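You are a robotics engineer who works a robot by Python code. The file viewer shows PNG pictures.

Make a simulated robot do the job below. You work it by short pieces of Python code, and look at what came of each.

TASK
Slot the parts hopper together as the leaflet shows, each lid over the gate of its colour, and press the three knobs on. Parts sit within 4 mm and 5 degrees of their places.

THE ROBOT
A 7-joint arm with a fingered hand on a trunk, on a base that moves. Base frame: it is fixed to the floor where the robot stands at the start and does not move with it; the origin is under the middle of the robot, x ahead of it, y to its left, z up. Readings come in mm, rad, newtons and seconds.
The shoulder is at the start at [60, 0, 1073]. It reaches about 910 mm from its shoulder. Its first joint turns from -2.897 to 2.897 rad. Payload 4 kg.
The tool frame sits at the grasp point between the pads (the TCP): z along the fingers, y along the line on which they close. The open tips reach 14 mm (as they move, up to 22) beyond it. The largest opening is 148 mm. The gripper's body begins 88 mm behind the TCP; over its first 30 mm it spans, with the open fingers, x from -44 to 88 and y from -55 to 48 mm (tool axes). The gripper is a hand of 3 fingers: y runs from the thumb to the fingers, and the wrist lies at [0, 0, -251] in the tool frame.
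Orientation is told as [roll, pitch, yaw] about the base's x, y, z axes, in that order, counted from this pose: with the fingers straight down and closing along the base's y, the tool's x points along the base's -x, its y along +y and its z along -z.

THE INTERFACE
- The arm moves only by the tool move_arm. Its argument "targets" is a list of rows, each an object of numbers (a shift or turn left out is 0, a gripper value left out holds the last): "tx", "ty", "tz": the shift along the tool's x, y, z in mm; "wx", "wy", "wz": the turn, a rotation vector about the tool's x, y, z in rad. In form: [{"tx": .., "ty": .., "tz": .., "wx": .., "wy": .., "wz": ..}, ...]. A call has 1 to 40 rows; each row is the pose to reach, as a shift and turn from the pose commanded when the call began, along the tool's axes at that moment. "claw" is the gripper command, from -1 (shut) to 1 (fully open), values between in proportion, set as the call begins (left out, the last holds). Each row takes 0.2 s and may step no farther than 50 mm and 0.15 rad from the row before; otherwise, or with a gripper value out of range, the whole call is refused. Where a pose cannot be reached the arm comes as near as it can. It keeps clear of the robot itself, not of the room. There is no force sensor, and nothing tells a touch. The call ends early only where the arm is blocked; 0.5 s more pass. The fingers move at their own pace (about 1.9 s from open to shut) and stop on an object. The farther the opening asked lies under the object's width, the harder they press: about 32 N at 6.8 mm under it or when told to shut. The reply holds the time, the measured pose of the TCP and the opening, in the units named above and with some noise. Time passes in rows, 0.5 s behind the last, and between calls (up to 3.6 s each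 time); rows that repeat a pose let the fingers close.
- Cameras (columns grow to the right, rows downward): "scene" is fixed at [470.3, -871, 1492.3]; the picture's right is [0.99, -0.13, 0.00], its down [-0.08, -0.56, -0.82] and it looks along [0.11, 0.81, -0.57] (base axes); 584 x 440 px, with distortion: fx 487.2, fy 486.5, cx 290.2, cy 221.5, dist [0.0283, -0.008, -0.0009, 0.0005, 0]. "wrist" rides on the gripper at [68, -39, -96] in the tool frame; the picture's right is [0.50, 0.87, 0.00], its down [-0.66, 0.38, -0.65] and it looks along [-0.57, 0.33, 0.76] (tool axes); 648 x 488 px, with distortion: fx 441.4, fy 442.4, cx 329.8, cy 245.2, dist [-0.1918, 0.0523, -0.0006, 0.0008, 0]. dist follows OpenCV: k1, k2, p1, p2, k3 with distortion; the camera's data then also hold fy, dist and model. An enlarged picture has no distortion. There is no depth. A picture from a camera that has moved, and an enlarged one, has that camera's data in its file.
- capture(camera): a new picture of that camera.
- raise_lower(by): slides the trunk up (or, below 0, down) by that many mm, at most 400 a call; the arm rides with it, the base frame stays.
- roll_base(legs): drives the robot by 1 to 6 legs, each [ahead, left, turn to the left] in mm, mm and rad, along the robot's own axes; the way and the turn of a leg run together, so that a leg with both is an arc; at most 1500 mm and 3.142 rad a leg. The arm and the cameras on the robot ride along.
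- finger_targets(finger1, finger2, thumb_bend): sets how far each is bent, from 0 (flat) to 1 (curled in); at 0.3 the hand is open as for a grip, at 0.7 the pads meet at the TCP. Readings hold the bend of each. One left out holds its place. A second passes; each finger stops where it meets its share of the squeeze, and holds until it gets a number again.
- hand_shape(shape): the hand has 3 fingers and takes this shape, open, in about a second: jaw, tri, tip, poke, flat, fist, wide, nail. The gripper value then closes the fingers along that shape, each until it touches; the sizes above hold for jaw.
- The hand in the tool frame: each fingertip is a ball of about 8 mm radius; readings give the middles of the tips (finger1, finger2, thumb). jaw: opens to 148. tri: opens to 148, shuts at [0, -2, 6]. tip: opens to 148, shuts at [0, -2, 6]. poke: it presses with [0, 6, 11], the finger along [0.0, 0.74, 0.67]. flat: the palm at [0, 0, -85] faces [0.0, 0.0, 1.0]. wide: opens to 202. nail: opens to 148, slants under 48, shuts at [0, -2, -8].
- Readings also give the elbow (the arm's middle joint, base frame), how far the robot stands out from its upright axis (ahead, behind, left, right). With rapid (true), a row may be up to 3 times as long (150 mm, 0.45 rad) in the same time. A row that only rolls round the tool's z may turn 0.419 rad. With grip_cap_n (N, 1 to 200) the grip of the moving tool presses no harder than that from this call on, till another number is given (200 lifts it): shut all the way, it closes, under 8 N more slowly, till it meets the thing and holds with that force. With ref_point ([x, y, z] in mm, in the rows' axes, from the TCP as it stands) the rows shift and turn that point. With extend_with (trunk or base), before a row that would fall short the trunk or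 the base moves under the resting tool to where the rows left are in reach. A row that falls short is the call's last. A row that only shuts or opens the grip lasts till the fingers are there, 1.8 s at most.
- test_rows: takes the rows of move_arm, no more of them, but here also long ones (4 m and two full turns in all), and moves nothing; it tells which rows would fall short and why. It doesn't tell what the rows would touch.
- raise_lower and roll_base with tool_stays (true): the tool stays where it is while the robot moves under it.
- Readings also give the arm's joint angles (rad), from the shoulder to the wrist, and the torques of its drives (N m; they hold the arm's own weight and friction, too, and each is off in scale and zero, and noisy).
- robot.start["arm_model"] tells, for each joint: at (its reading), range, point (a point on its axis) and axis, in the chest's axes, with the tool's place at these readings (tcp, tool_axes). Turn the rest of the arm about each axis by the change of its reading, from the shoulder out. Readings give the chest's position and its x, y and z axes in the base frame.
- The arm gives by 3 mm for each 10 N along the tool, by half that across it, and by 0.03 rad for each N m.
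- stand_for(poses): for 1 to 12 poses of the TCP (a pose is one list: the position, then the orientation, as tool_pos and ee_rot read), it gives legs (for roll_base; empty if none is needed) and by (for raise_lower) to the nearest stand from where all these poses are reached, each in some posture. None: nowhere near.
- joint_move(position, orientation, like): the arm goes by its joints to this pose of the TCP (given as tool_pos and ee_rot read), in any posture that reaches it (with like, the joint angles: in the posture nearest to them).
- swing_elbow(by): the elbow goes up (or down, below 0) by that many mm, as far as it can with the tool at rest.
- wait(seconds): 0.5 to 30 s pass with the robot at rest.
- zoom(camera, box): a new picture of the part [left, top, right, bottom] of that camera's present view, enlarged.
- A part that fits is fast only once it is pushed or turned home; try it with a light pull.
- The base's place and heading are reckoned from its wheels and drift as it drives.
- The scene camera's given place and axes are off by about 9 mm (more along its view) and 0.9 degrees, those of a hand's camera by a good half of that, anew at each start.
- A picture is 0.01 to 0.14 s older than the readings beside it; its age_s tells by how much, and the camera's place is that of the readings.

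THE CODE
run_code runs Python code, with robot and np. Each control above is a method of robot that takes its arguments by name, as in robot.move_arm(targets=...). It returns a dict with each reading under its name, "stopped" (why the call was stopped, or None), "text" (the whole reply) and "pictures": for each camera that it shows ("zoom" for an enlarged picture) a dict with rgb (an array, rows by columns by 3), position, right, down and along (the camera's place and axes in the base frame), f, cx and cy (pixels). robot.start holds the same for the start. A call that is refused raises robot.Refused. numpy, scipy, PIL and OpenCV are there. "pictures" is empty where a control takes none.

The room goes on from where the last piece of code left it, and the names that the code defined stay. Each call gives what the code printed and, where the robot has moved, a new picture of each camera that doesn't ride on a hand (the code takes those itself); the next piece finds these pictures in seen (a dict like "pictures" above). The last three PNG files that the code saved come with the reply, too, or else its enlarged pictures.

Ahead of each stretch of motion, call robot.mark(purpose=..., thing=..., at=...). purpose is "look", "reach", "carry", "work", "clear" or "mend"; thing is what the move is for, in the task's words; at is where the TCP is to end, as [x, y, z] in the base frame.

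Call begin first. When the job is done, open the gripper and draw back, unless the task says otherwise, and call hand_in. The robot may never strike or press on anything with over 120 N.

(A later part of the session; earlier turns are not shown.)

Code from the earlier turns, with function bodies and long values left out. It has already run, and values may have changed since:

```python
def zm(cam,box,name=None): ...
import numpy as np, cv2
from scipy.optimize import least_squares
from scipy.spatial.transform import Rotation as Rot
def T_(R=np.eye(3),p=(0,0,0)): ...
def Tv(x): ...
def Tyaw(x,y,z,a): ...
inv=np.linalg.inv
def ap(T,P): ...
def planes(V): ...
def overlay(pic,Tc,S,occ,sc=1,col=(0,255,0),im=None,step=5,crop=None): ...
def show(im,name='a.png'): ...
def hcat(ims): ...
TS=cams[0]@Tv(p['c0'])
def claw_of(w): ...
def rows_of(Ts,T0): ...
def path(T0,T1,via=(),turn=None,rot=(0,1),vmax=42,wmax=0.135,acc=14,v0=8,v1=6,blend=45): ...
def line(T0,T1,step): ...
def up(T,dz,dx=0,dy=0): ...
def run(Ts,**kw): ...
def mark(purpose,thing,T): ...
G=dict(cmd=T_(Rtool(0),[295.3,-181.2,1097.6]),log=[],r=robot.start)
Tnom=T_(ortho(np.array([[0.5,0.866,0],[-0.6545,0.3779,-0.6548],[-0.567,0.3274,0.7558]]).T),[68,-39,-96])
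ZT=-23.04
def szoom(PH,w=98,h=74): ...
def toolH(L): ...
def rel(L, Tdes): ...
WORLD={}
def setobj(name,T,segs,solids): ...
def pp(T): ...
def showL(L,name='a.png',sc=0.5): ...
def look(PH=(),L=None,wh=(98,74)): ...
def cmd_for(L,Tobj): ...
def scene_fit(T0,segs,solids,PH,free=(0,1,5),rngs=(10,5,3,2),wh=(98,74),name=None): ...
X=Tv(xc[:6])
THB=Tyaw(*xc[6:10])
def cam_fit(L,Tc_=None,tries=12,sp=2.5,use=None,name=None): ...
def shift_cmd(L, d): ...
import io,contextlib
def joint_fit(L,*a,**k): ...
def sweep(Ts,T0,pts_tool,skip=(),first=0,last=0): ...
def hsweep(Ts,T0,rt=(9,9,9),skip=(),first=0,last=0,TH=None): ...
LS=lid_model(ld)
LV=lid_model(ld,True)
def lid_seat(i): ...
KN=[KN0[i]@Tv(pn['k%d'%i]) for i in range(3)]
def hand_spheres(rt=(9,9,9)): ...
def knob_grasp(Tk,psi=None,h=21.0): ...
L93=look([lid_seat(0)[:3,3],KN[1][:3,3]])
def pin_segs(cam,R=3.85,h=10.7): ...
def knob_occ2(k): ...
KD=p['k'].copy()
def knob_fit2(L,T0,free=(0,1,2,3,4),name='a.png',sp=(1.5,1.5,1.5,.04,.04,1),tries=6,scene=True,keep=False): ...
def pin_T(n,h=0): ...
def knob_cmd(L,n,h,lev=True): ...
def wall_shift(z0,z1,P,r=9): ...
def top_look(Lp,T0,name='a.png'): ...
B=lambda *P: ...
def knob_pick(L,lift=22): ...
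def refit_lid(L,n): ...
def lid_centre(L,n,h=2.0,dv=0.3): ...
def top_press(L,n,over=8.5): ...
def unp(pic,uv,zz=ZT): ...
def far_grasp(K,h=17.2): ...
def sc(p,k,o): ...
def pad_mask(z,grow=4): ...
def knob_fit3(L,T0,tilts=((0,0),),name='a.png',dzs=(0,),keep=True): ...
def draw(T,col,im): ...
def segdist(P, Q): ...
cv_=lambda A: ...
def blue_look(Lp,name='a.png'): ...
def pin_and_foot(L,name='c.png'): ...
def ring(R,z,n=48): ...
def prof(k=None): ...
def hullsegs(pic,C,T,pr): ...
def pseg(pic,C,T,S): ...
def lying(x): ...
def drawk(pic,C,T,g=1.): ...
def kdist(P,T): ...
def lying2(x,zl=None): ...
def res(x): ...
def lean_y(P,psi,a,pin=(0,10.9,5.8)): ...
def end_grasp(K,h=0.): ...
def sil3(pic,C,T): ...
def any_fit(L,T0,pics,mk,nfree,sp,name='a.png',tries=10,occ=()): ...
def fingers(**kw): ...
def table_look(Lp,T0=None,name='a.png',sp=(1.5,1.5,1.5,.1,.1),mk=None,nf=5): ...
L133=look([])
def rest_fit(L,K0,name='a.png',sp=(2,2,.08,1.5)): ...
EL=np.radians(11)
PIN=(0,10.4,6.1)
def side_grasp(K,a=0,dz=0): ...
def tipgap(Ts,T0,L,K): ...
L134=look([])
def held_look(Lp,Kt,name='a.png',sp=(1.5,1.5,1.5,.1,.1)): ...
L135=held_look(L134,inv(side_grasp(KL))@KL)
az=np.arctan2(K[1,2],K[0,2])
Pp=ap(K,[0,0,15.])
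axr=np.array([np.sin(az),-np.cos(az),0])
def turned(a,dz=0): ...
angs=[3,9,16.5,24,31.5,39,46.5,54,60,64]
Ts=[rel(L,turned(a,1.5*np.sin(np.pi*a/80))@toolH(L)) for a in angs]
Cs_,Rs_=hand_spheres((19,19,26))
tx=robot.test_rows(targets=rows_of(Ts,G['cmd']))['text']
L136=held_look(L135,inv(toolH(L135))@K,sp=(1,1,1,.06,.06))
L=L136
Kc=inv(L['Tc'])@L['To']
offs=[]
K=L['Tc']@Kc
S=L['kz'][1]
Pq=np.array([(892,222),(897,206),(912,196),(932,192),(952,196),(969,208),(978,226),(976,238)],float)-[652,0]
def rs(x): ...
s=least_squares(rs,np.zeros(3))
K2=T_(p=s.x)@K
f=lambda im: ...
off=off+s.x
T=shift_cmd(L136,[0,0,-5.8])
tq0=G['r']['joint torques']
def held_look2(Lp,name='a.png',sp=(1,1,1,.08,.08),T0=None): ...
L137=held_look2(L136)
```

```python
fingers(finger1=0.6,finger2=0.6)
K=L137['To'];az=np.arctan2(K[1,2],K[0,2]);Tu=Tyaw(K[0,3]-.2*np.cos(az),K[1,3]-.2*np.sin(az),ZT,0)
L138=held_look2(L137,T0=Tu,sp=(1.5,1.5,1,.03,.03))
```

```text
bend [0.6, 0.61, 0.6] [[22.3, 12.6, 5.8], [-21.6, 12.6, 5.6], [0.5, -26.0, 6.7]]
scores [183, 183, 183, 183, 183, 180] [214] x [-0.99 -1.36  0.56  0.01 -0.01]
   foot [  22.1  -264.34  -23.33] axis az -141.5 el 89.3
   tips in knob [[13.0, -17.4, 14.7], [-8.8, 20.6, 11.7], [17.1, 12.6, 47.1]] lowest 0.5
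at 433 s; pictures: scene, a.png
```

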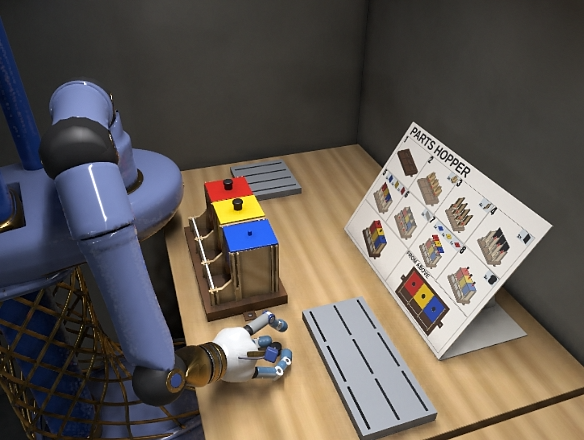

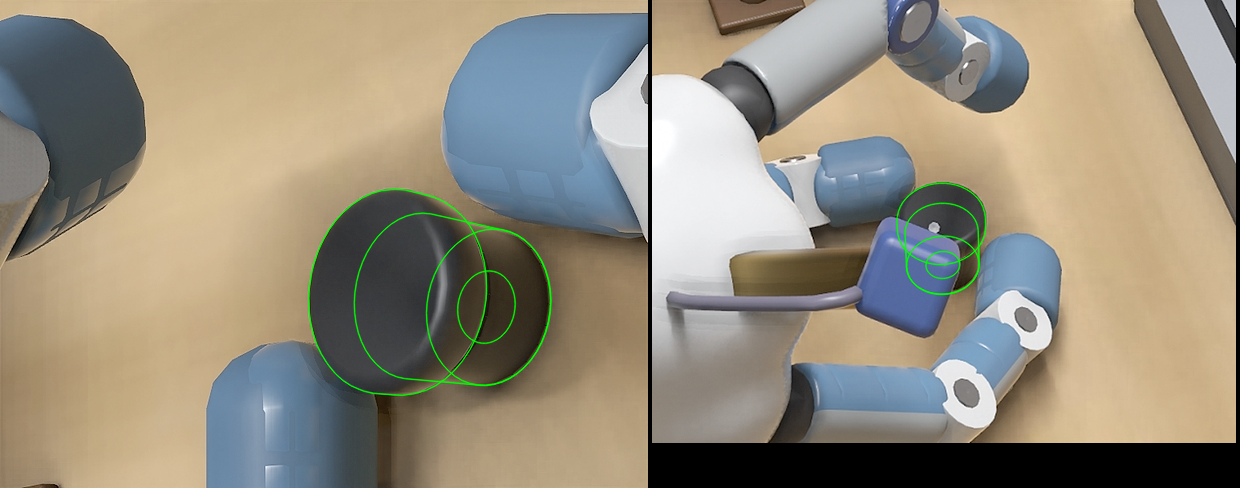

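```python
L=L138;KU=Tyaw(L['To'][0,3],L['To'][1,3],L['To'][2,3],0)
Tg=rel(L,knob_grasp(KU,h=20.8));Tp=up(Tg,17)
Pp=ap(KU,[0,0,15.]);Th=toolH(L);Hp=knob_grasp(KU,h=20.8+24)
# swing about the point between the two fingertips, which first rises clear of the knob
F=T_(p=PIN);A=Th@F;Bq=Hp@F;dR=Rot.from_matrix(A[:3,:3].T@Bq[:3,:3]).as_rotvec()
sr=[0,.03,.1,.19,.29,.39,.49,.59,.69,.79,.88,.95,1];sz=[3,8,14,20,24,27,28,28,28,28,27,26,24];sx=[0,0,0,.05,.15,.3,.45,.6,.75,.87,.95,1,1]
TsH=[T_(A[:3,:3]@Rot.from_rotvec(dR*a).as_matrix(),np.r_[A[:2,3]+(Bq[:2,3]-A[:2,3])*x,A[2,3]+z*(Bq[2,3]-A[2,3])/24])@inv(F) for a,z,x in zip(sr,sz,sx)]
Ts=[rel(L,T) for T in TsH]+[up(Tg,20),Tp]
print(np.linalg.norm(dR),tipgap(Ts,G['cmd'],L,KU).min(),tipgap(Ts,G['cmd'],L,KU)[:12])
Cs_,Rs_=hand_spheres((26,26,26));print('over table',min((ap(T,Cs_)[:,2]-Rs_).min()-ZT for T in TsH));assert hsweep(Ts,G['cmd'],rt=(26,)*3)>10
tx=robot.test_rows(targets=rows_of(Ts,G['cmd']))['text'];assert tx.startswith('every row'),tx
mark('reach','knob',Tg);run(Ts,claw=claw_of(37))
L139=look([]);L139['Tc']=T_(p=np.mean(offs,0))@inv(THB)@L139['Tr']@X
knob_fit2(L139,KU,free=(0,1,2),sp=(3,3,2,.1,.1,1),scene=False,tries=14)
```

```text
1.3018702142921414 2.3 [ 2.3  2.5  3.1  4.1  5.7  8.  10.5 12.8 14.6 17.1 17.9 16.7]
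over table 5.251465539539222
   hand clearance [('rackP', 45.1), ('s3', 66.2), ('base', 70.3)]
t 436.7 tcp [ 531.  -293.4  836.9] m-c [-2.15 -1.23  2.02] grip 36.7 chest 1147.5 tq2,4 -16.67 -4.67
knob [  22.37 -263.37  -21.89] rpy [0. 0. 0.] scores [195, 195, 194, 194, 194, 194, 194, 194, 194, 194, 193, 182, 153, 15] [245] sd [0.057, 0.018, 0.092]
   in tool [-0.58  0.5  37.37] rpy [  0.21   0.44 162.73] [ 22.8  12.7   6.3 -23.4  13.2   5.9   0.5 -26.    6.7]
at 437 s; pictures: scene, a.png
```

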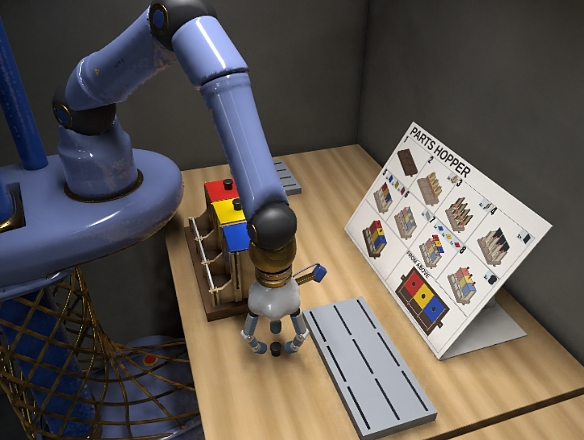

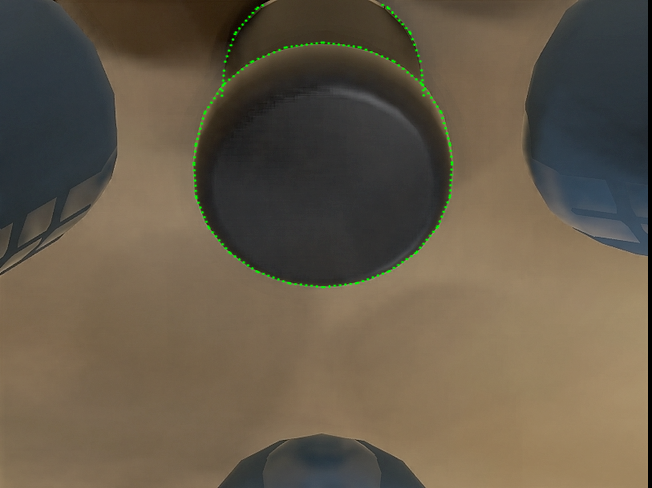

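```python
L=L139;d=inv(toolH(L))@L['To'];Tg=L['cmd']@T_(p=d[:3,3]-np.array([-.5,.5,20.6]))
mark('reach','knob',Tg);run(path(G['cmd'],Tg,vmax=7,acc=3,v0=4,v1=2))
L140=look([]);L140['Tc']=T_(p=np.mean(offs,0))@inv(THB)@L140['Tr']@X
knob_fit2(L140,L['To'],free=(0,1,2),sp=(2,2,2,.1,.1,1),scene=False,tries=10,name=None)
d=inv(toolH(L140))@L140['To'];e=d[:3,3]-np.array([-.5,.5,20.6]);print('left over',e)
assert abs(e[2])<2.5 and np.linalg.norm(e[:2])<2.5
Tg=L140['cmd']@T_(p=e*(np.abs(e)>.8))
run([Tg],claw=-1,grip_cap_n=9)
mark('carry','knob',up(Tg,22));run([Tg]+path(Tg,up(Tg,22),vmax=10,acc=4,v0=3,v1=7))
L141=look([]);L141['Tc']=T_(p=np.mean(offs,0))@inv(THB)@L141['Tr']@X
knob_fit2(L141,toolH(L141)@T_(d[:3,:3],[-1,1,20.3]),scene=False,sp=(2,2,1,.03,.03,1),tries=24)
```

```text
t 437.9 tcp [ 530.4 -293.4  820.2] m-c [-2.65 -1.34  2.09] grip 36.7 chest 1147.5 tq2,4 -16.7 -4.31
knob [  21.86 -264.71  -21.65] rpy [0. 0. 0.] scores [231, 231, 230, 230, 220, 219, 208, 206, 54, 21] [310] sd [0.049, 0.016, 0.07]
   in tool [-0.47  1.11 20.76] rpy [  0.11   0.36 162.8 ] [ 22.8  12.7   6.3 -23.4  13.2   5.9   0.5 -26.    6.7]
left over [0.03 0.61 0.16]
t 439.2 tcp [ 530.5 -293.4  819.8] m-c [-2.55 -1.34  1.69] grip 19.6 chest 1147.4 tq2,4 -16.94 -4.32
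t 440.4 tcp [ 531.  -292.7  842.4] m-c [-2.05 -0.64  2.29] grip 19.4 chest 1147.5 tq2,4 -16.63 -4.61
knob [  20.85 -261.95    0.56] rpy [-0.81  0.73 -0.02] scores [127, 127, 127, 127, 127, 127, 127, 127, 127, 126, 126, 126, 126, 124, 119, 118, 108, 79, 78, 64, 61, 48, 41, 35] [152] sd [0.066, 0.02, 0.099, 0.003, 0.002]
   in tool [-2.31 -0.26 20.07] rpy [  0.99   1.15 162.81] [ 12.8   6.9   4.9 -15.5   7.9   6.2  -0.4 -16.9   4.9]
at 440 s; pictures: scene, a.png
```

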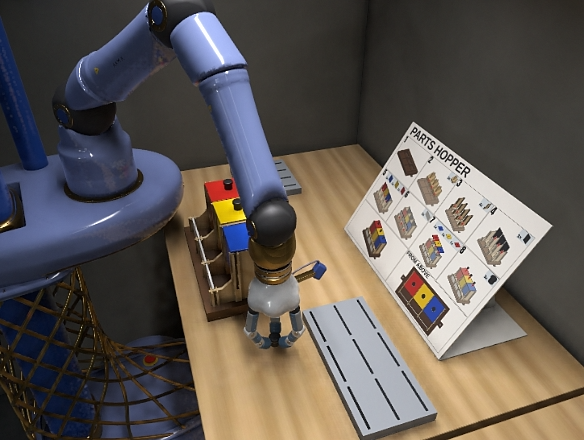

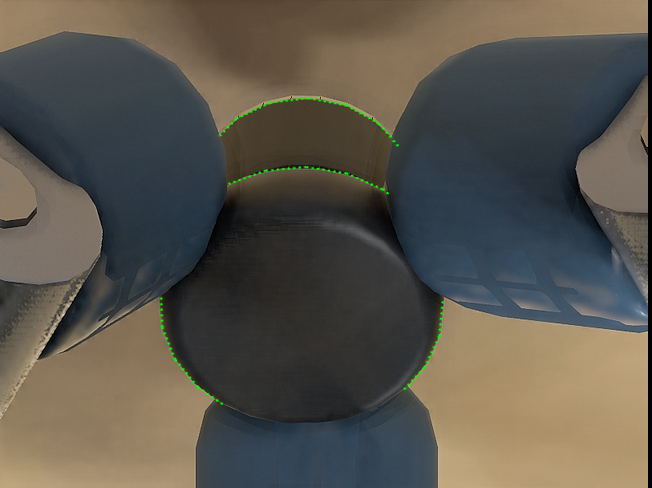

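```python
L=L141;Tpre=knob_cmd(L,'b',17.0);c=G['cmd'][:3,3];zt=Tpre[2,3]+16
Ts=path(G['cmd'],Tpre,via=[[c[0]-3,c[1]+15,zt],[Tpre[0,3],Tpre[1,3],zt]],rot=(.1,.85),vmax=34,acc=8,v0=8,v1=3,blend=45)
kp=ap(inv(toolH(L))@L['To'],np.concatenate(knob_occ2(KD)))
assert sweep(Ts,G['cmd'],kp,last=15)>6 and hsweep(Ts,G['cmd'],rt=(17,)*3)>8
tx=robot.test_rows(targets=rows_of(Ts,G['cmd']))['text'];assert tx.startswith('every row'),tx
mark('carry','knob',up(Tpre,-13));run(Ts)
def blue_look(Lp,name='a.png',first=False):
    L=look([]);Tc0=None if first else Lp['Tc']@inv(Lp['cmd']@Tnom)@(L['cmd']@Tnom);T0=WORLD.pop('lidb')['T']
    with contextlib.redirect_stdout(io.StringIO()) as b: Tl=scene_fit(T0,LS,LV,[T0[:3,3]],free=(0,1,5),rngs=(5,3,2))
    setobj('lidb',Tl,LS,LV);print('lid',pp(inv(lid_seat(2))@Tl),b.getvalue().split('\n')[0])
    cam_fit(L,Tc_=Tc0,tries=24,sp=1.5,use=['lidb','base'],name='b.png')
    knob_fit2(L,L['Tc']@inv(Lp['Tc'])@Lp['To'],name=name,tries=12,sp=(1.,1.,1.,.03,.03,1))
    D=L['To'][:3,3]-pin_T('b')[:3,3];print('   foot to seat',D,'tilt',np.degrees(L['To'][:2,2]));return L,D
L142,D=blue_look(L141,first=True)
```

```text
clearance [('lidb', 16.6), ('s3', 30.1), ('pg2', 30.5)]
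   hand clearance [('lidb', 10.1), ('s3', 20.9), ('s2', 21.7)]
t 443.3 tcp [ 502.5 -128.8  983.7] m-c [-2.33 -1.54  1.32] grip 18.3 chest 1147.5 tq2,4 -9.39 -5.22
lid [ 2.11 -7.94  0.1 ] rpy [ 0.    0.   -1.71] fit: ['110/130 in, med 0.14']
cam fit scores [112, 112, 111, 110, 104, 102, 87, 87] of 134 corr [-0.58 -1.44 -0.34] [ 0.    0.12 -0.34] sd [0.59 0.24 0.12]
knob [ 23.78 -92.86 139.49] rpy [ 1.59 -0.01  0.37] scores [162, 162, 162, 162, 162, 162, 162, 162, 161, 161, 161, 159] [154, 45] sd [0.042, 0.017, 0.064, 0.003, 0.002]
   in tool [-2.18 -0.74 19.96] rpy [ -0.72   0.81 162.81] [ 12.8   7.    6.3 -15.5   7.9   6.2  -0.4 -16.9   4.9]
   foot to seat [-0.46  1.27 14.09] tilt [-0.   -1.59]
at 443 s; pictures: scene, b.png, a.png
```

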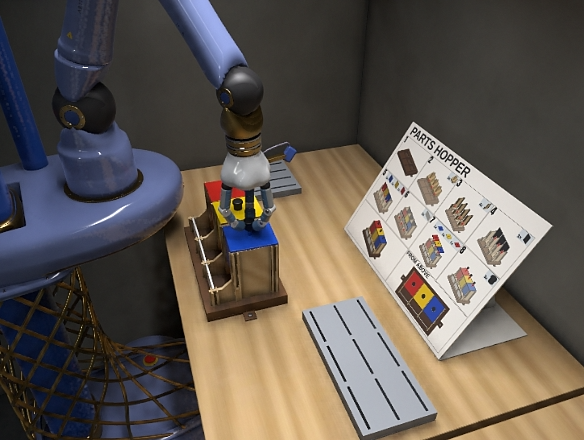

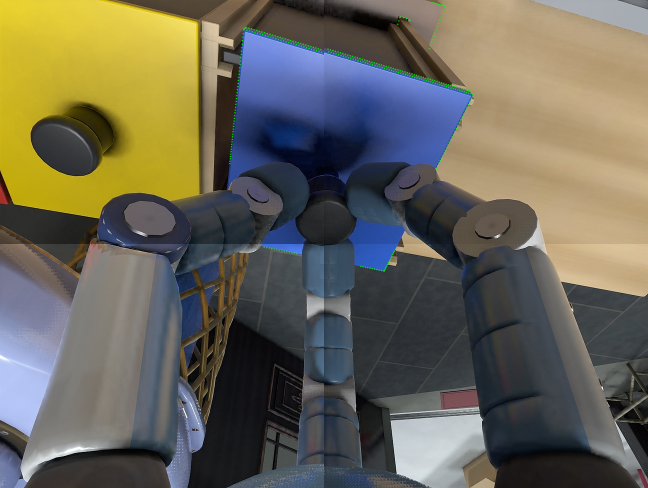

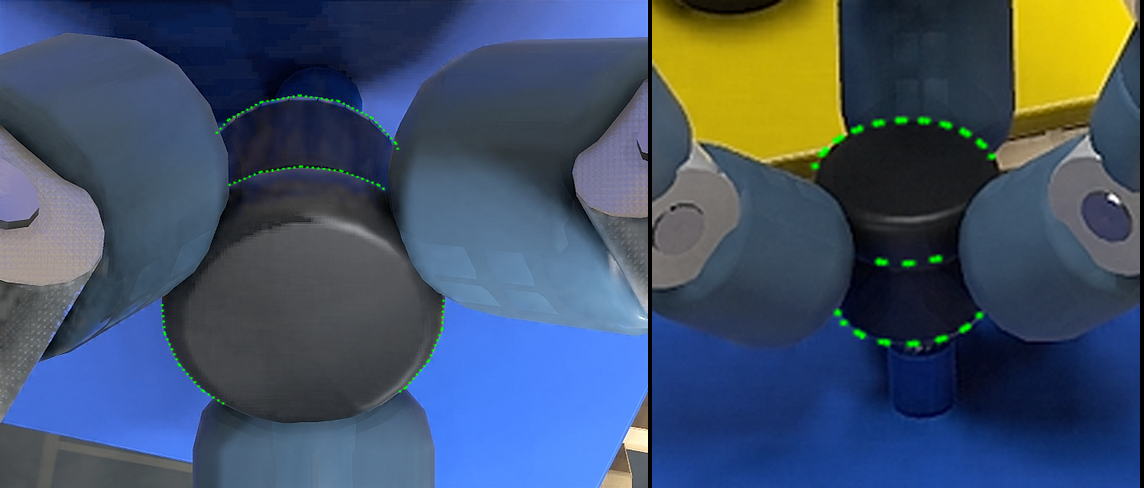

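```python
T=knob_cmd(L142,'b',11.8);print(pp(inv(G['cmd'])@T))
run(line(G['cmd'],T,1.2))
L143,D=blue_look(L142)
def pin_check(L):
    w,s=L['kz'];P=pin_T('b');ims=[]
    for z,C in ((w,L['Tc']),(s,TS)):
        z2=dict(z);z2.pop('mask',None);z2['rgb']=(255*(z['rgb']/255.)**.5).astype(np.uint8)
        ims.append(np.asarray(overlay(z2,C,ap(P,pin_segs(ap(inv(P),C[:3,3]),3.95,10.)),[planes(ap(L['To'],v)) for v in knob_occ2(KD)])))
    show(hcat([cv2.resize(ims[0][20:200,220:400],(540,540),interpolation=cv2.INTER_CUBIC),cv2.resize(ims[1][200:320,232:352],(540,540),interpolation=cv2.INTER_CUBIC)]),'c.png')
pin_check(L143)
```

```text
[0.63 0.59 2.24] rpy [-1.52  0.46 -0.03]
t 444.3 tcp [ 502.5 -129.6  982. ] m-c [-2.91 -1.74  1.87] grip 18.4 chest 1147.5 tq2,4 -10.23 -4.66
lid [ 2.11 -7.94  0.1 ] rpy [ 0.    0.   -1.71] fit: ['110/130 in, med 0.14']
cam fit scores [109, 104, 100, 100, 100, 100, 92, 92] of 134 corr [-0.26 -0.61 -0.4 ] [ 0.05 -0.01 -0.06] sd [0.57 0.23 0.12]
knob [ 25.02 -93.89 137.09] rpy [ 0.06 -0.02  0.42] scores [162, 162, 161, 161, 161, 161, 160, 159, 147, 147, 146, 139] [155, 43] sd [0.043, 0.017, 0.063, 0.003, 0.002]
   in tool [-2.13 -0.72 19.92] rpy [ -0.72   0.84 162.81] [ 12.8   7.    6.3 -15.5   7.9   6.2  -0.4 -16.9   4.9]
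   foot to seat [ 0.78  0.24 11.68] tilt [-0.02 -0.06]
at 444 s; pictures: scene, b.png, a.png, c.png
```

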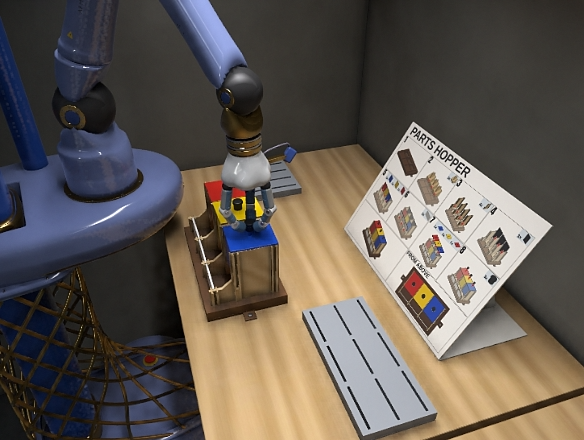

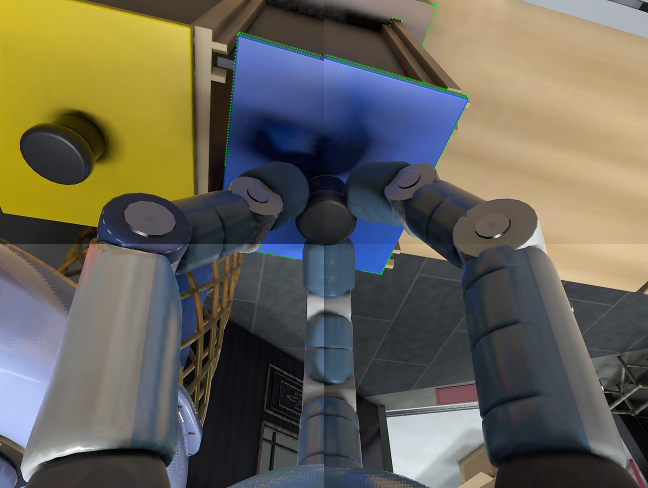

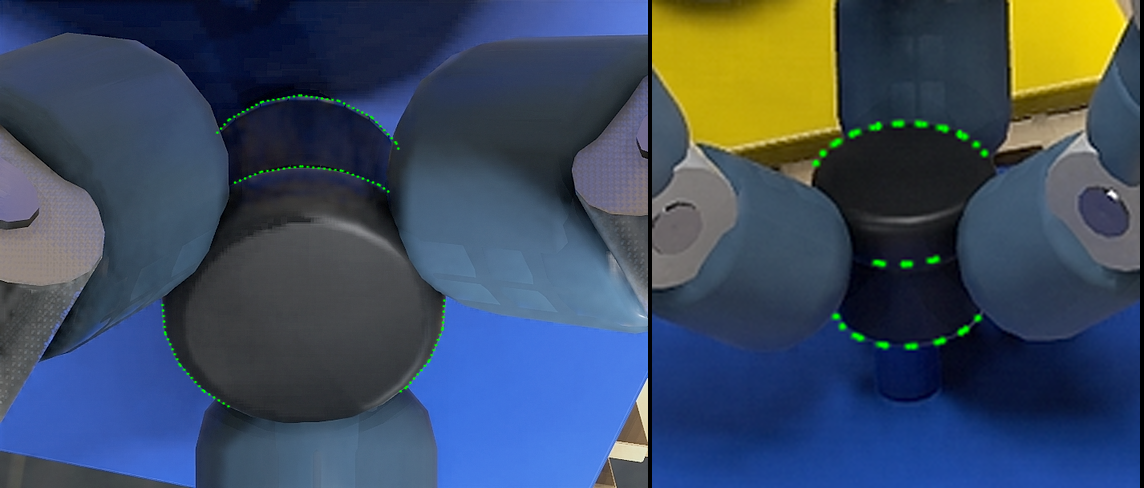

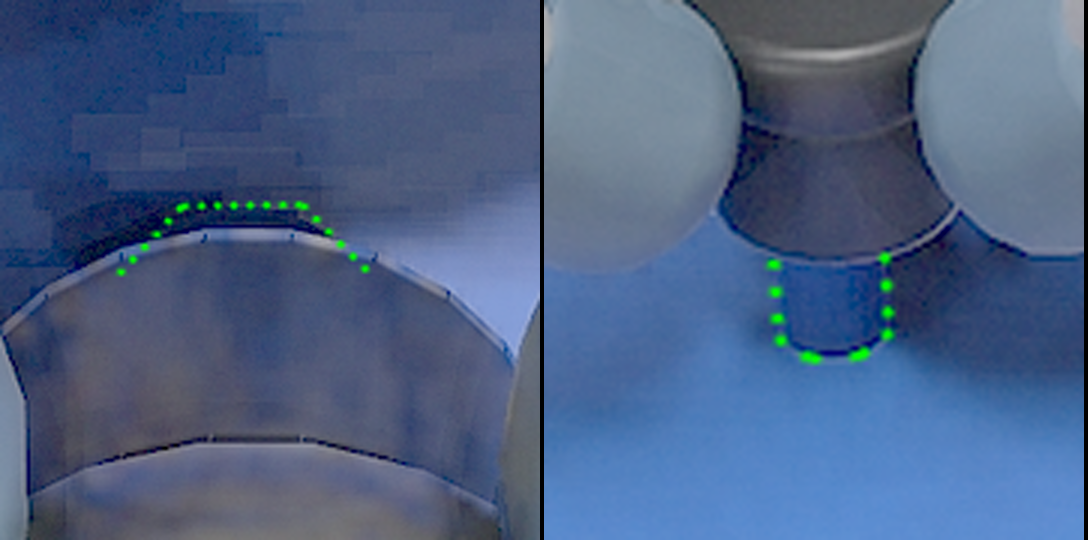

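```python
T=shift_cmd(L143,[-.68,-.24,-.8]);run([T,T])
L144,D=blue_look(L143);pin_check(L144)
```

```text
t 444.7 tcp [ 502.1 -128.8  981.5] m-c [-2.69 -0.57  2.17] grip 18.4 chest 1147.5 tq2,4 -9.87 -4.88
lid [ 2.11 -7.94  0.1 ] rpy [ 0.    0.   -1.71] fit: ['109/130 in, med 0.15']
cam fit scores [110, 108, 105, 105, 105, 105, 105, 105] of 125 corr [ 0.63  0.74 -1.45] [ 0.02 -0.14 -0.05] sd [0.53 0.3  0.11]
knob [ 23.99 -94.42 137.15] rpy [0.15 1.01 0.36] scores [151, 141, 141, 140, 140, 140, 140, 140, 140, 139, 134, 130] [154, 43] sd [0.045, 0.021, 0.067, 0.003, 0.002]
   in tool [-2.86 -0.33 20.63] rpy [ -0.67   1.85 162.8 ] [ 12.8   7.    6.3 -15.5   7.9   6.2  -0.4 -16.9   4.9]
   foot to seat [-0.25 -0.29 11.74] tilt [ 1.01 -0.15]
at 445 s; pictures: scene, b.png, a.png, c.png
```

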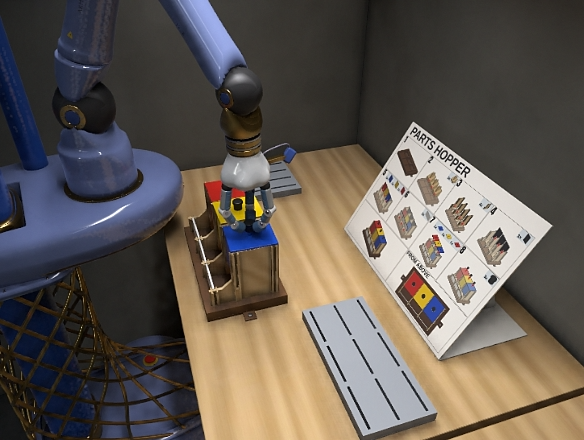

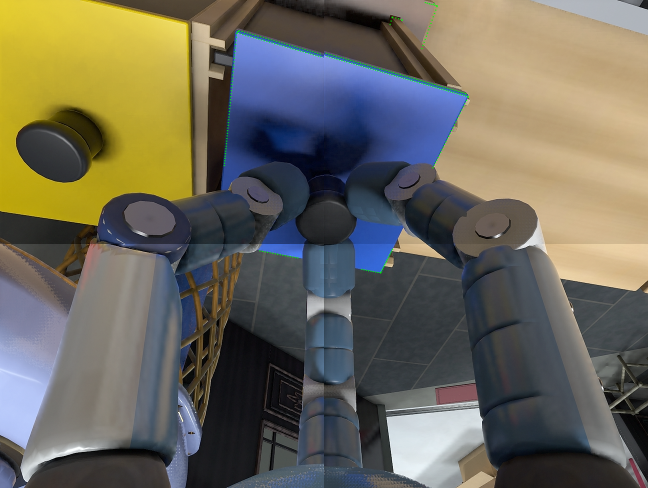

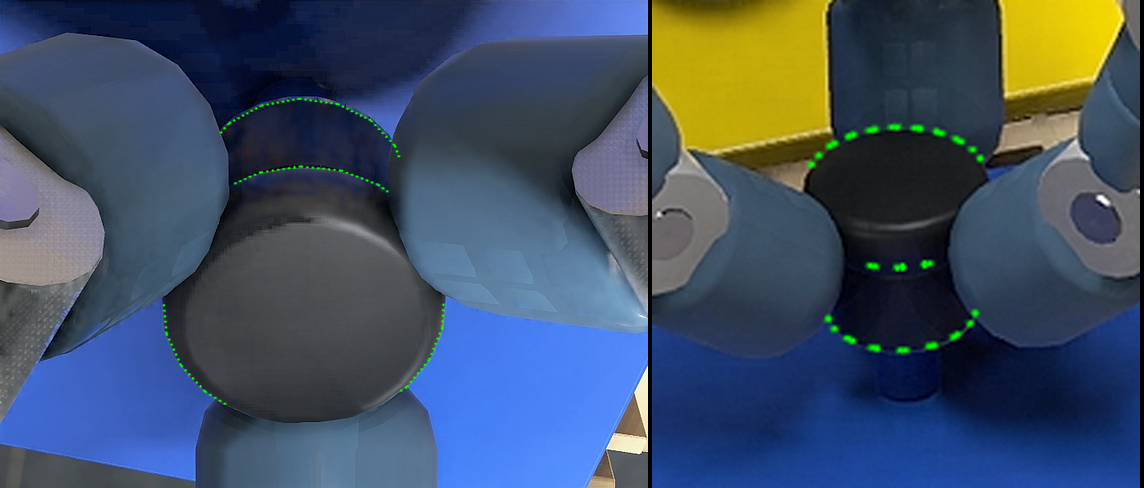

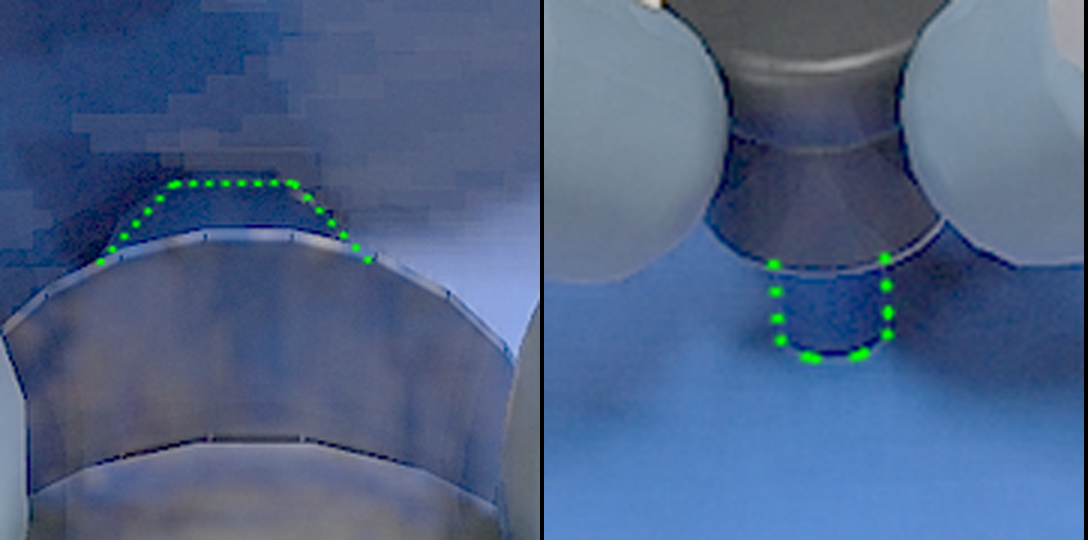

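```python
T=shift_cmd(L144,[.05,.25,7.0-11.4])
mark('work','knob',up(T,-7))
run(line(G['cmd'],T,1.2))
L145,D=blue_look(L144);print(L145['r']['joint torques'])
if D[2]<8.6:
    T=shift_cmd(L145,[-.5*D[0],-.5*D[1],-1.0-D[2]]);run(line(G['cmd'],T,1.9))
    L146,D=blue_look(L145);print(L146['r']['joint torques'])
```

```text
t 446.0 tcp [ 502.  -127.7  977.1] m-c [-2.79  0.27  2.17] grip 18.4 chest 1147.5 tq2,4 -9.35 -4.51
lid [ 2.11 -7.79  0.1 ] rpy [ 0.    0.   -1.72] fit: ['109/128 in, med 0.14']
cam fit scores [117, 105, 104, 103, 98, 97, 97, 97] of 134 corr [ 0.37 -0.23  1.3 ] [-0.01 -0.21 -0.11] sd [0.35 0.19 0.09]
knob [ 24.06 -94.02 132.23] rpy [ 0.45 -0.02  0.3 ] scores [163, 163, 162, 162, 162, 161, 160, 152, 152, 151, 147, 146] [155, 46] sd [0.041, 0.017, 0.062, 0.003, 0.002]
   in tool [-2.17 -0.69 20.02] rpy [ -0.75   0.76 162.81] [ 12.8   7.    6.3 -15.5   7.9   6.2  -0.4 -16.9   4.9]
   foot to seat [-0.17 -0.04  6.83] tilt [-0.02 -0.45]
[0.63, -9.35, -0.67, -4.51, 0.1, -0.12, 0.01]
t 447.5 tcp [ 502.2 -129.7  969.9] m-c [-2.67 -1.76  2.8 ] grip 18.9 chest 1147.5 tq2,4 -8.53 -4.19
lid [ 1.76 -7.62  0.1 ] rpy [ 0.    0.   -1.67] fit: ['104/125 in, med 0.14']
cam fit scores [121, 121, 117, 100, 100, 100, 100, 100] of 141 corr [-0.2   0.62 -0.52] [-0.02 -0.04 -0.09] sd [0.35 0.17 0.08]
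knob [ 23.81 -93.9  125.74] rpy [-0.21 -0.37  0.34] scores [169, 168, 168, 168, 168, 168, 168, 168, 168, 168, 167, 161] [155, 45] sd [0.04, 0.016, 0.056, 0.003, 0.002]
   in tool [-2.15 -0.5  19.52] rpy [ -0.     0.37 162.81] [ 12.5   7.4   4.4 -15.5   7.9   6.2  -0.4 -16.9   4.9]
   foot to seat [-0.08 -0.08  0.33] tilt [-0.37  0.21]
[0.99, -8.53, -1.01, -4.19, 0.04, 0.12, 0.01]
at 447 s; pictures: scene, b.png, a.png
```

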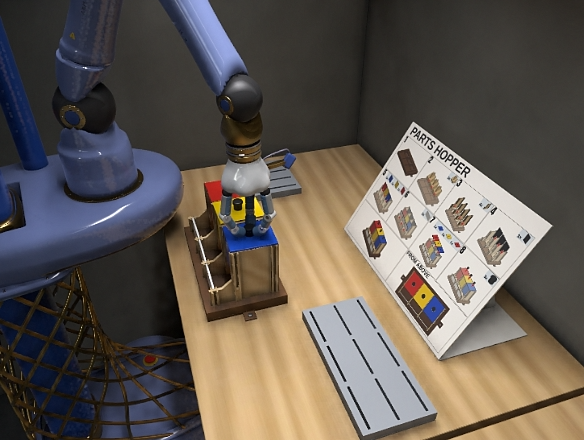

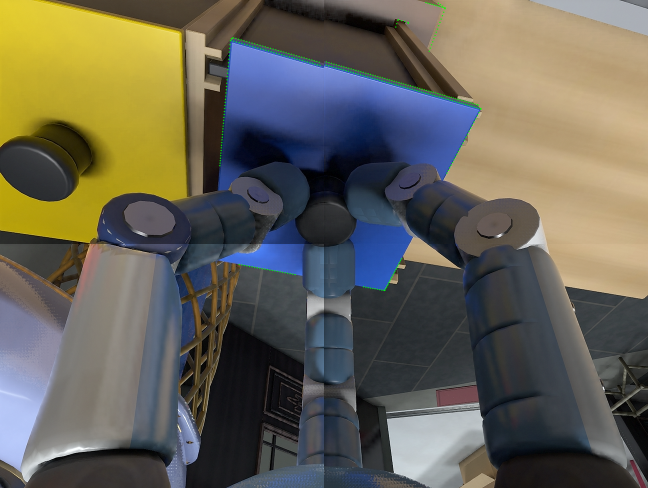

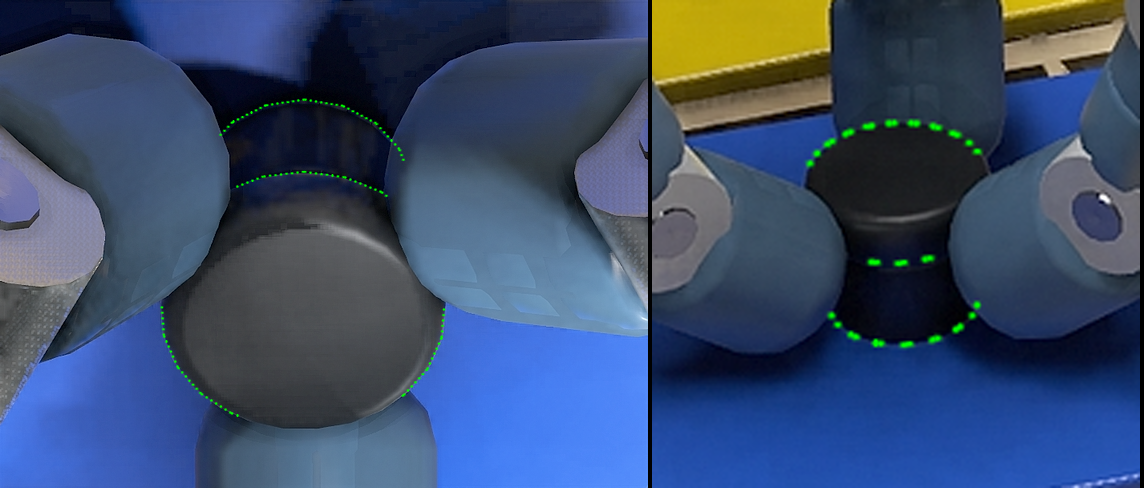

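```python
T=shift_cmd(L146,[0,0,1.35+2.9])
mark('work','knob',T)
run(line(G['cmd'],T,1.4))
setobj('lidy',up(lid_seat(1),.3,0.3,0.6),LS,list(LV)+knob_occ2(KD))
def lid_look_b(Lp,T0,name='a.png'):
    L=look([T0[:3,3]]);o=WORLD.pop('lidb');Tc0=Lp['Tc']@inv(Lp['cmd']@Tnom)@(L['cmd']@Tnom)
    try:
        joint_fit(L,T0,LS,list(LV)+knob_occ2(KD),use=['base','s2'],tries=16,spread=(1,1,1,.01,.01,.01),Tc0=Tc0,showit=False);L['Tl']=L['To'].copy()
        print('   lid to seat',pp(inv(lid_seat(2))@L['Tl']));showL(L,'b.png');setobj('lidb',L['Tl'],LS,LV)
    except Exception: WORLD['lidb']=o;raise
    knob_fit2(L,up(L['Tl'],.5),name=name,tries=6,sp=(1.,1.,1.,.03,.03,1));print('   knob on lid',pp(inv(L['Tl'])@L['To']))
    zn=szoom(KN[1][:3,3]);print('   wall tops against before: s2',wall_shift(L93['sz'][1],zn,[-25,-43,121]),'s3',wall_shift(L93['sz'][1],zn,[64,-137,121]),wall_shift(L93['sz'][1],zn,[55,-137,121]))
    return L
L147=lid_look_b(L146,up(WORLD['lidb']['T'],2.2))
```

```text
t 448.6 tcp [ 501.3 -128.5  972.1] m-c [-3.57 -0.56  0.75] grip 19.0 chest 1147.5 tq2,4 -10.29 -4.85
 fit  [184, 181, 166, 165, 165, obj in ['65/68', '87/97', '14/14', '18/18', '111/126'] | [ 23.81 -94.92 128.67] rpy [-0.47 -0.41 -1.69]
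   lid to seat [ 1.68 -8.73  3.36] rpy [-0.47 -0.41 -1.69]
knob [ 23.77 -94.69 129.26] rpy [-0.61 -1.22 -1.69] scores [155, 155, 155, 155, 155, 155] [155, 45] sd [0.047, 0.019, 0.069, 0.003, 0.002]
   in tool [-2.18 -0.43 20.22] rpy [  0.09  -0.42 164.88] [ 12.5   7.4   4.4 -15.5   7.9   6.2  -0.4 -16.9   4.9]
   knob on lid [-0.04  0.22  0.59] rpy [-0.14 -0.81  0.  ]
   wall tops against before: s2 [0.84 0.  ] s3 [ 0.92 -3.8 ] [ 0.91 -3.8 ]
at 449 s; pictures: scene, b.png, a.png
```

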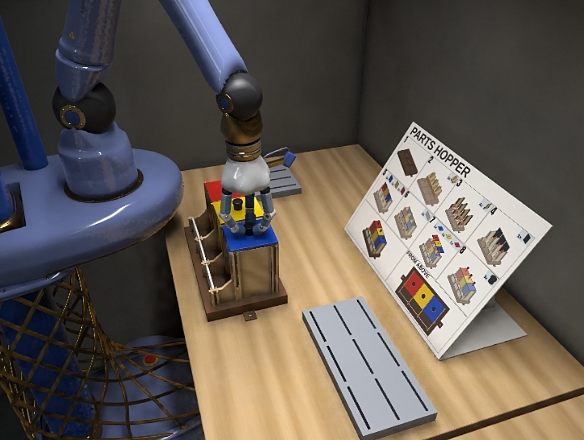

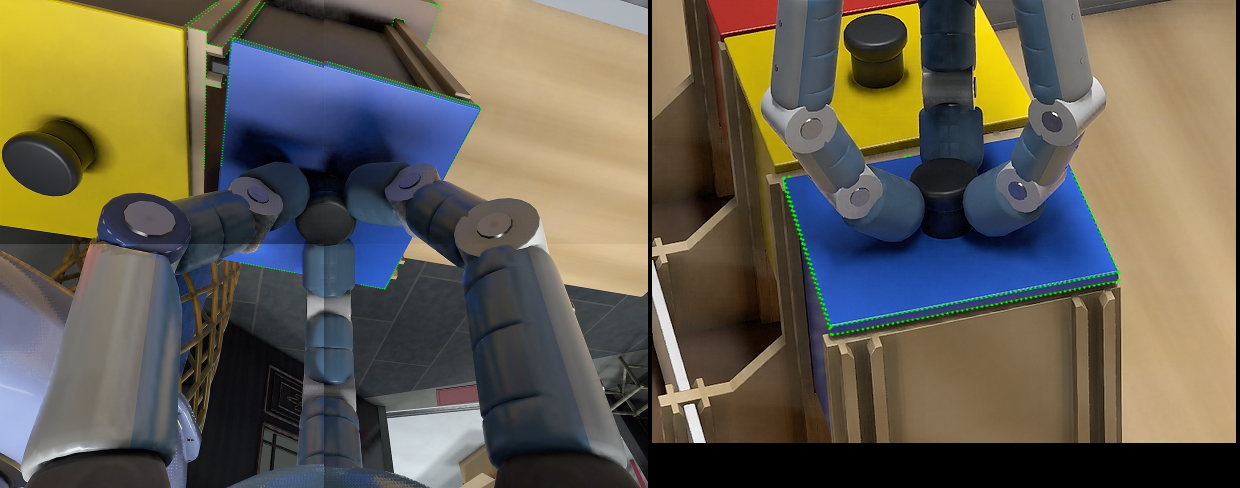

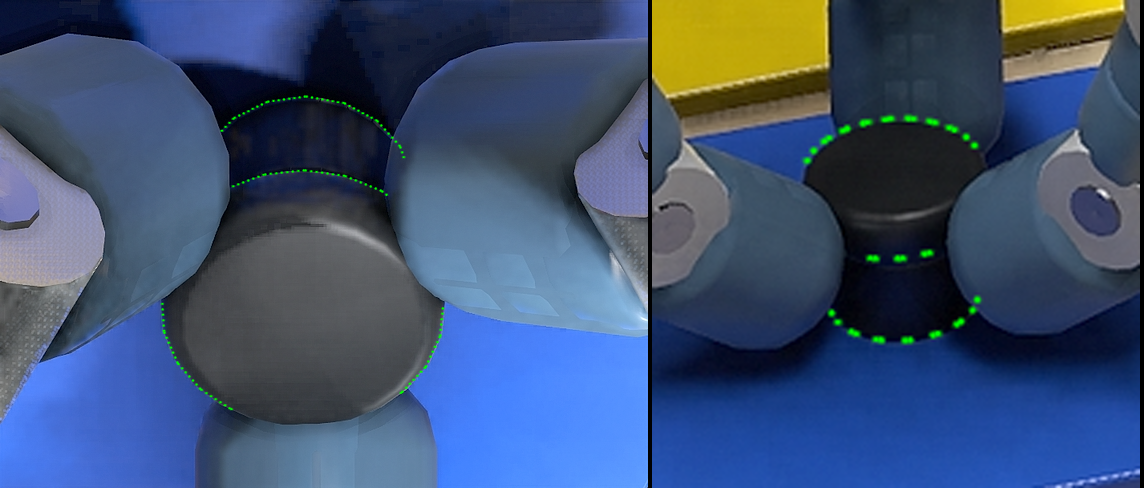

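```python
L=L147;Kk=L['To'];L['To']=L['Tl']
T1=cmd_for(L,up(lid_seat(2),2.4,0,0.2));L['To']=Kk;print(pp(inv(G['cmd'])@T1))
mark('mend','blue lid',up(T1,-2.4));run(line(G['cmd'],T1,1.7))
L148=lid_look_b(L147,up(lid_seat(2),2.4))
```

```text
[-4.01 -8.    0.88] rpy [ 0.38 -0.51 -1.69]
t 450.2 tcp [ 499.7 -121.2  970.1] m-c [-2.04 -1.64 -0.29] grip 19.0 chest 1147.5 tq2,4 -10.33 -4.84
 fit  [186, 181, 144, 143, 143, obj in ['67/68', '96/97', '14/14', '18/18', '106/123'] | [ 22.72 -86.82 127.04] rpy [ 0.07 -0.05 -0.22]
   lid to seat [ 0.6  -0.63  1.74] rpy [ 0.07 -0.05 -0.22]
knob [ 22.64 -86.62 127.65] rpy [-0.16 -0.89 -0.22] scores [159, 159, 159, 159, 159, 158] [155, 43] sd [0.044, 0.018, 0.063, 0.003, 0.002]
   in tool [-2.15 -0.44 20.17] rpy [  0.12  -0.42 165.02] [ 12.5   7.4   4.4 -15.5   7.9   6.2  -0.4 -16.9   4.9]
   knob on lid [-0.08  0.2   0.61] rpy [-0.24 -0.84  0.  ]
   wall tops against before: s2 [0.83 0.  ] s3 [ 0.98 -2.4 ] [ 0.98 -2.2 ]
at 450 s; pictures: scene, b.png, a.png
```

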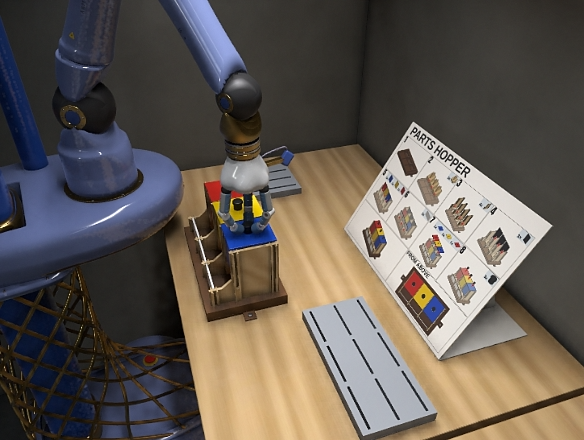

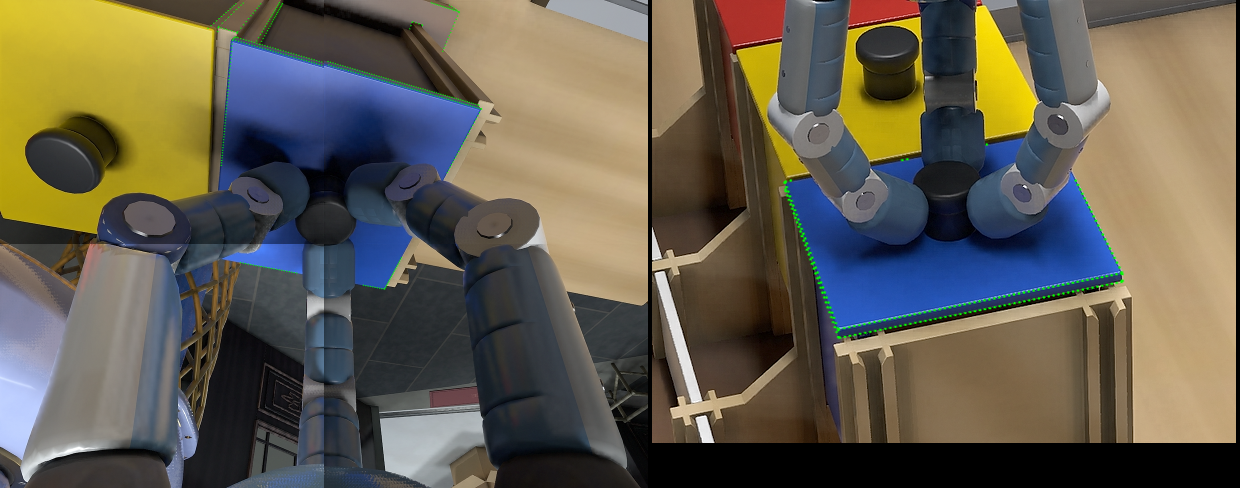

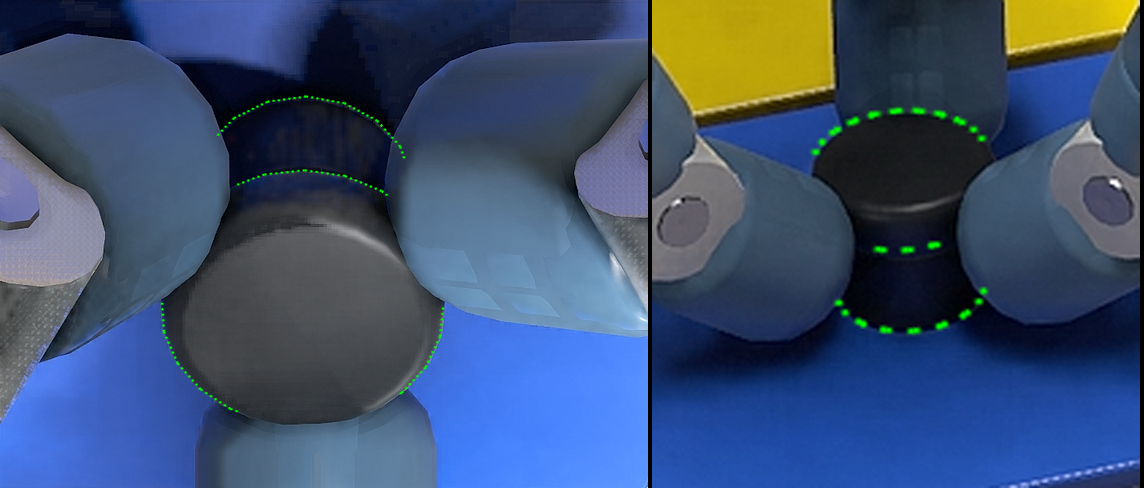

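```python
zn=szoom(KN[1][:3,3]);print('s3',wall_shift(L93['sz'][1],zn,[64,-137,121]),wall_shift(L93['sz'][1],zn,[55,-137,121]))
T=shift_cmd(L148,[-.45,.45,-0.4-1.74])
run(line(G['cmd'],T,1.1))
L149=lid_look_b(L148,up(lid_seat(2),.3))
```

```text
s3 [ 0.98 -2.4 ] [ 0.98 -2.2 ]
t 451.3 tcp [ 498.2 -119.9  969.8] m-c [-3.01 -0.69  1.55] grip 19.4 chest 1147.5 tq2,4 -9.2 -4.28
 fit  [187, 187, 187, 185, 184, obj in ['68/68', '97/97', '14/14', '18/18', '107/124'] | [ 21.93 -85.74 126.3 ] rpy [ 0.18  0.38 -0.21]
   lid to seat [-0.2   0.45  0.99] rpy [ 0.18  0.38 -0.21]
knob [ 21.86 -85.57 126.93] rpy [-0.02 -0.51 -0.21] scores [162, 160, 160, 160, 160, 158] [157, 40] sd [0.044, 0.018, 0.065, 0.003, 0.002]
   in tool [-2.26 -0.45 19.92] rpy [ -0.1    0.08 164.98] [ 12.5   7.4   4.4 -15.5   7.9   6.2  -0.4 -16.9   4.9]
   knob on lid [-0.07  0.17  0.63] rpy [-0.2  -0.89  0.  ]
   wall tops against before: s2 [0.79 0.2 ] s3 [ 0.98 -1.8 ] [ 0.97 -1.8 ]
at 451 s; pictures: scene, b.png, a.png
```

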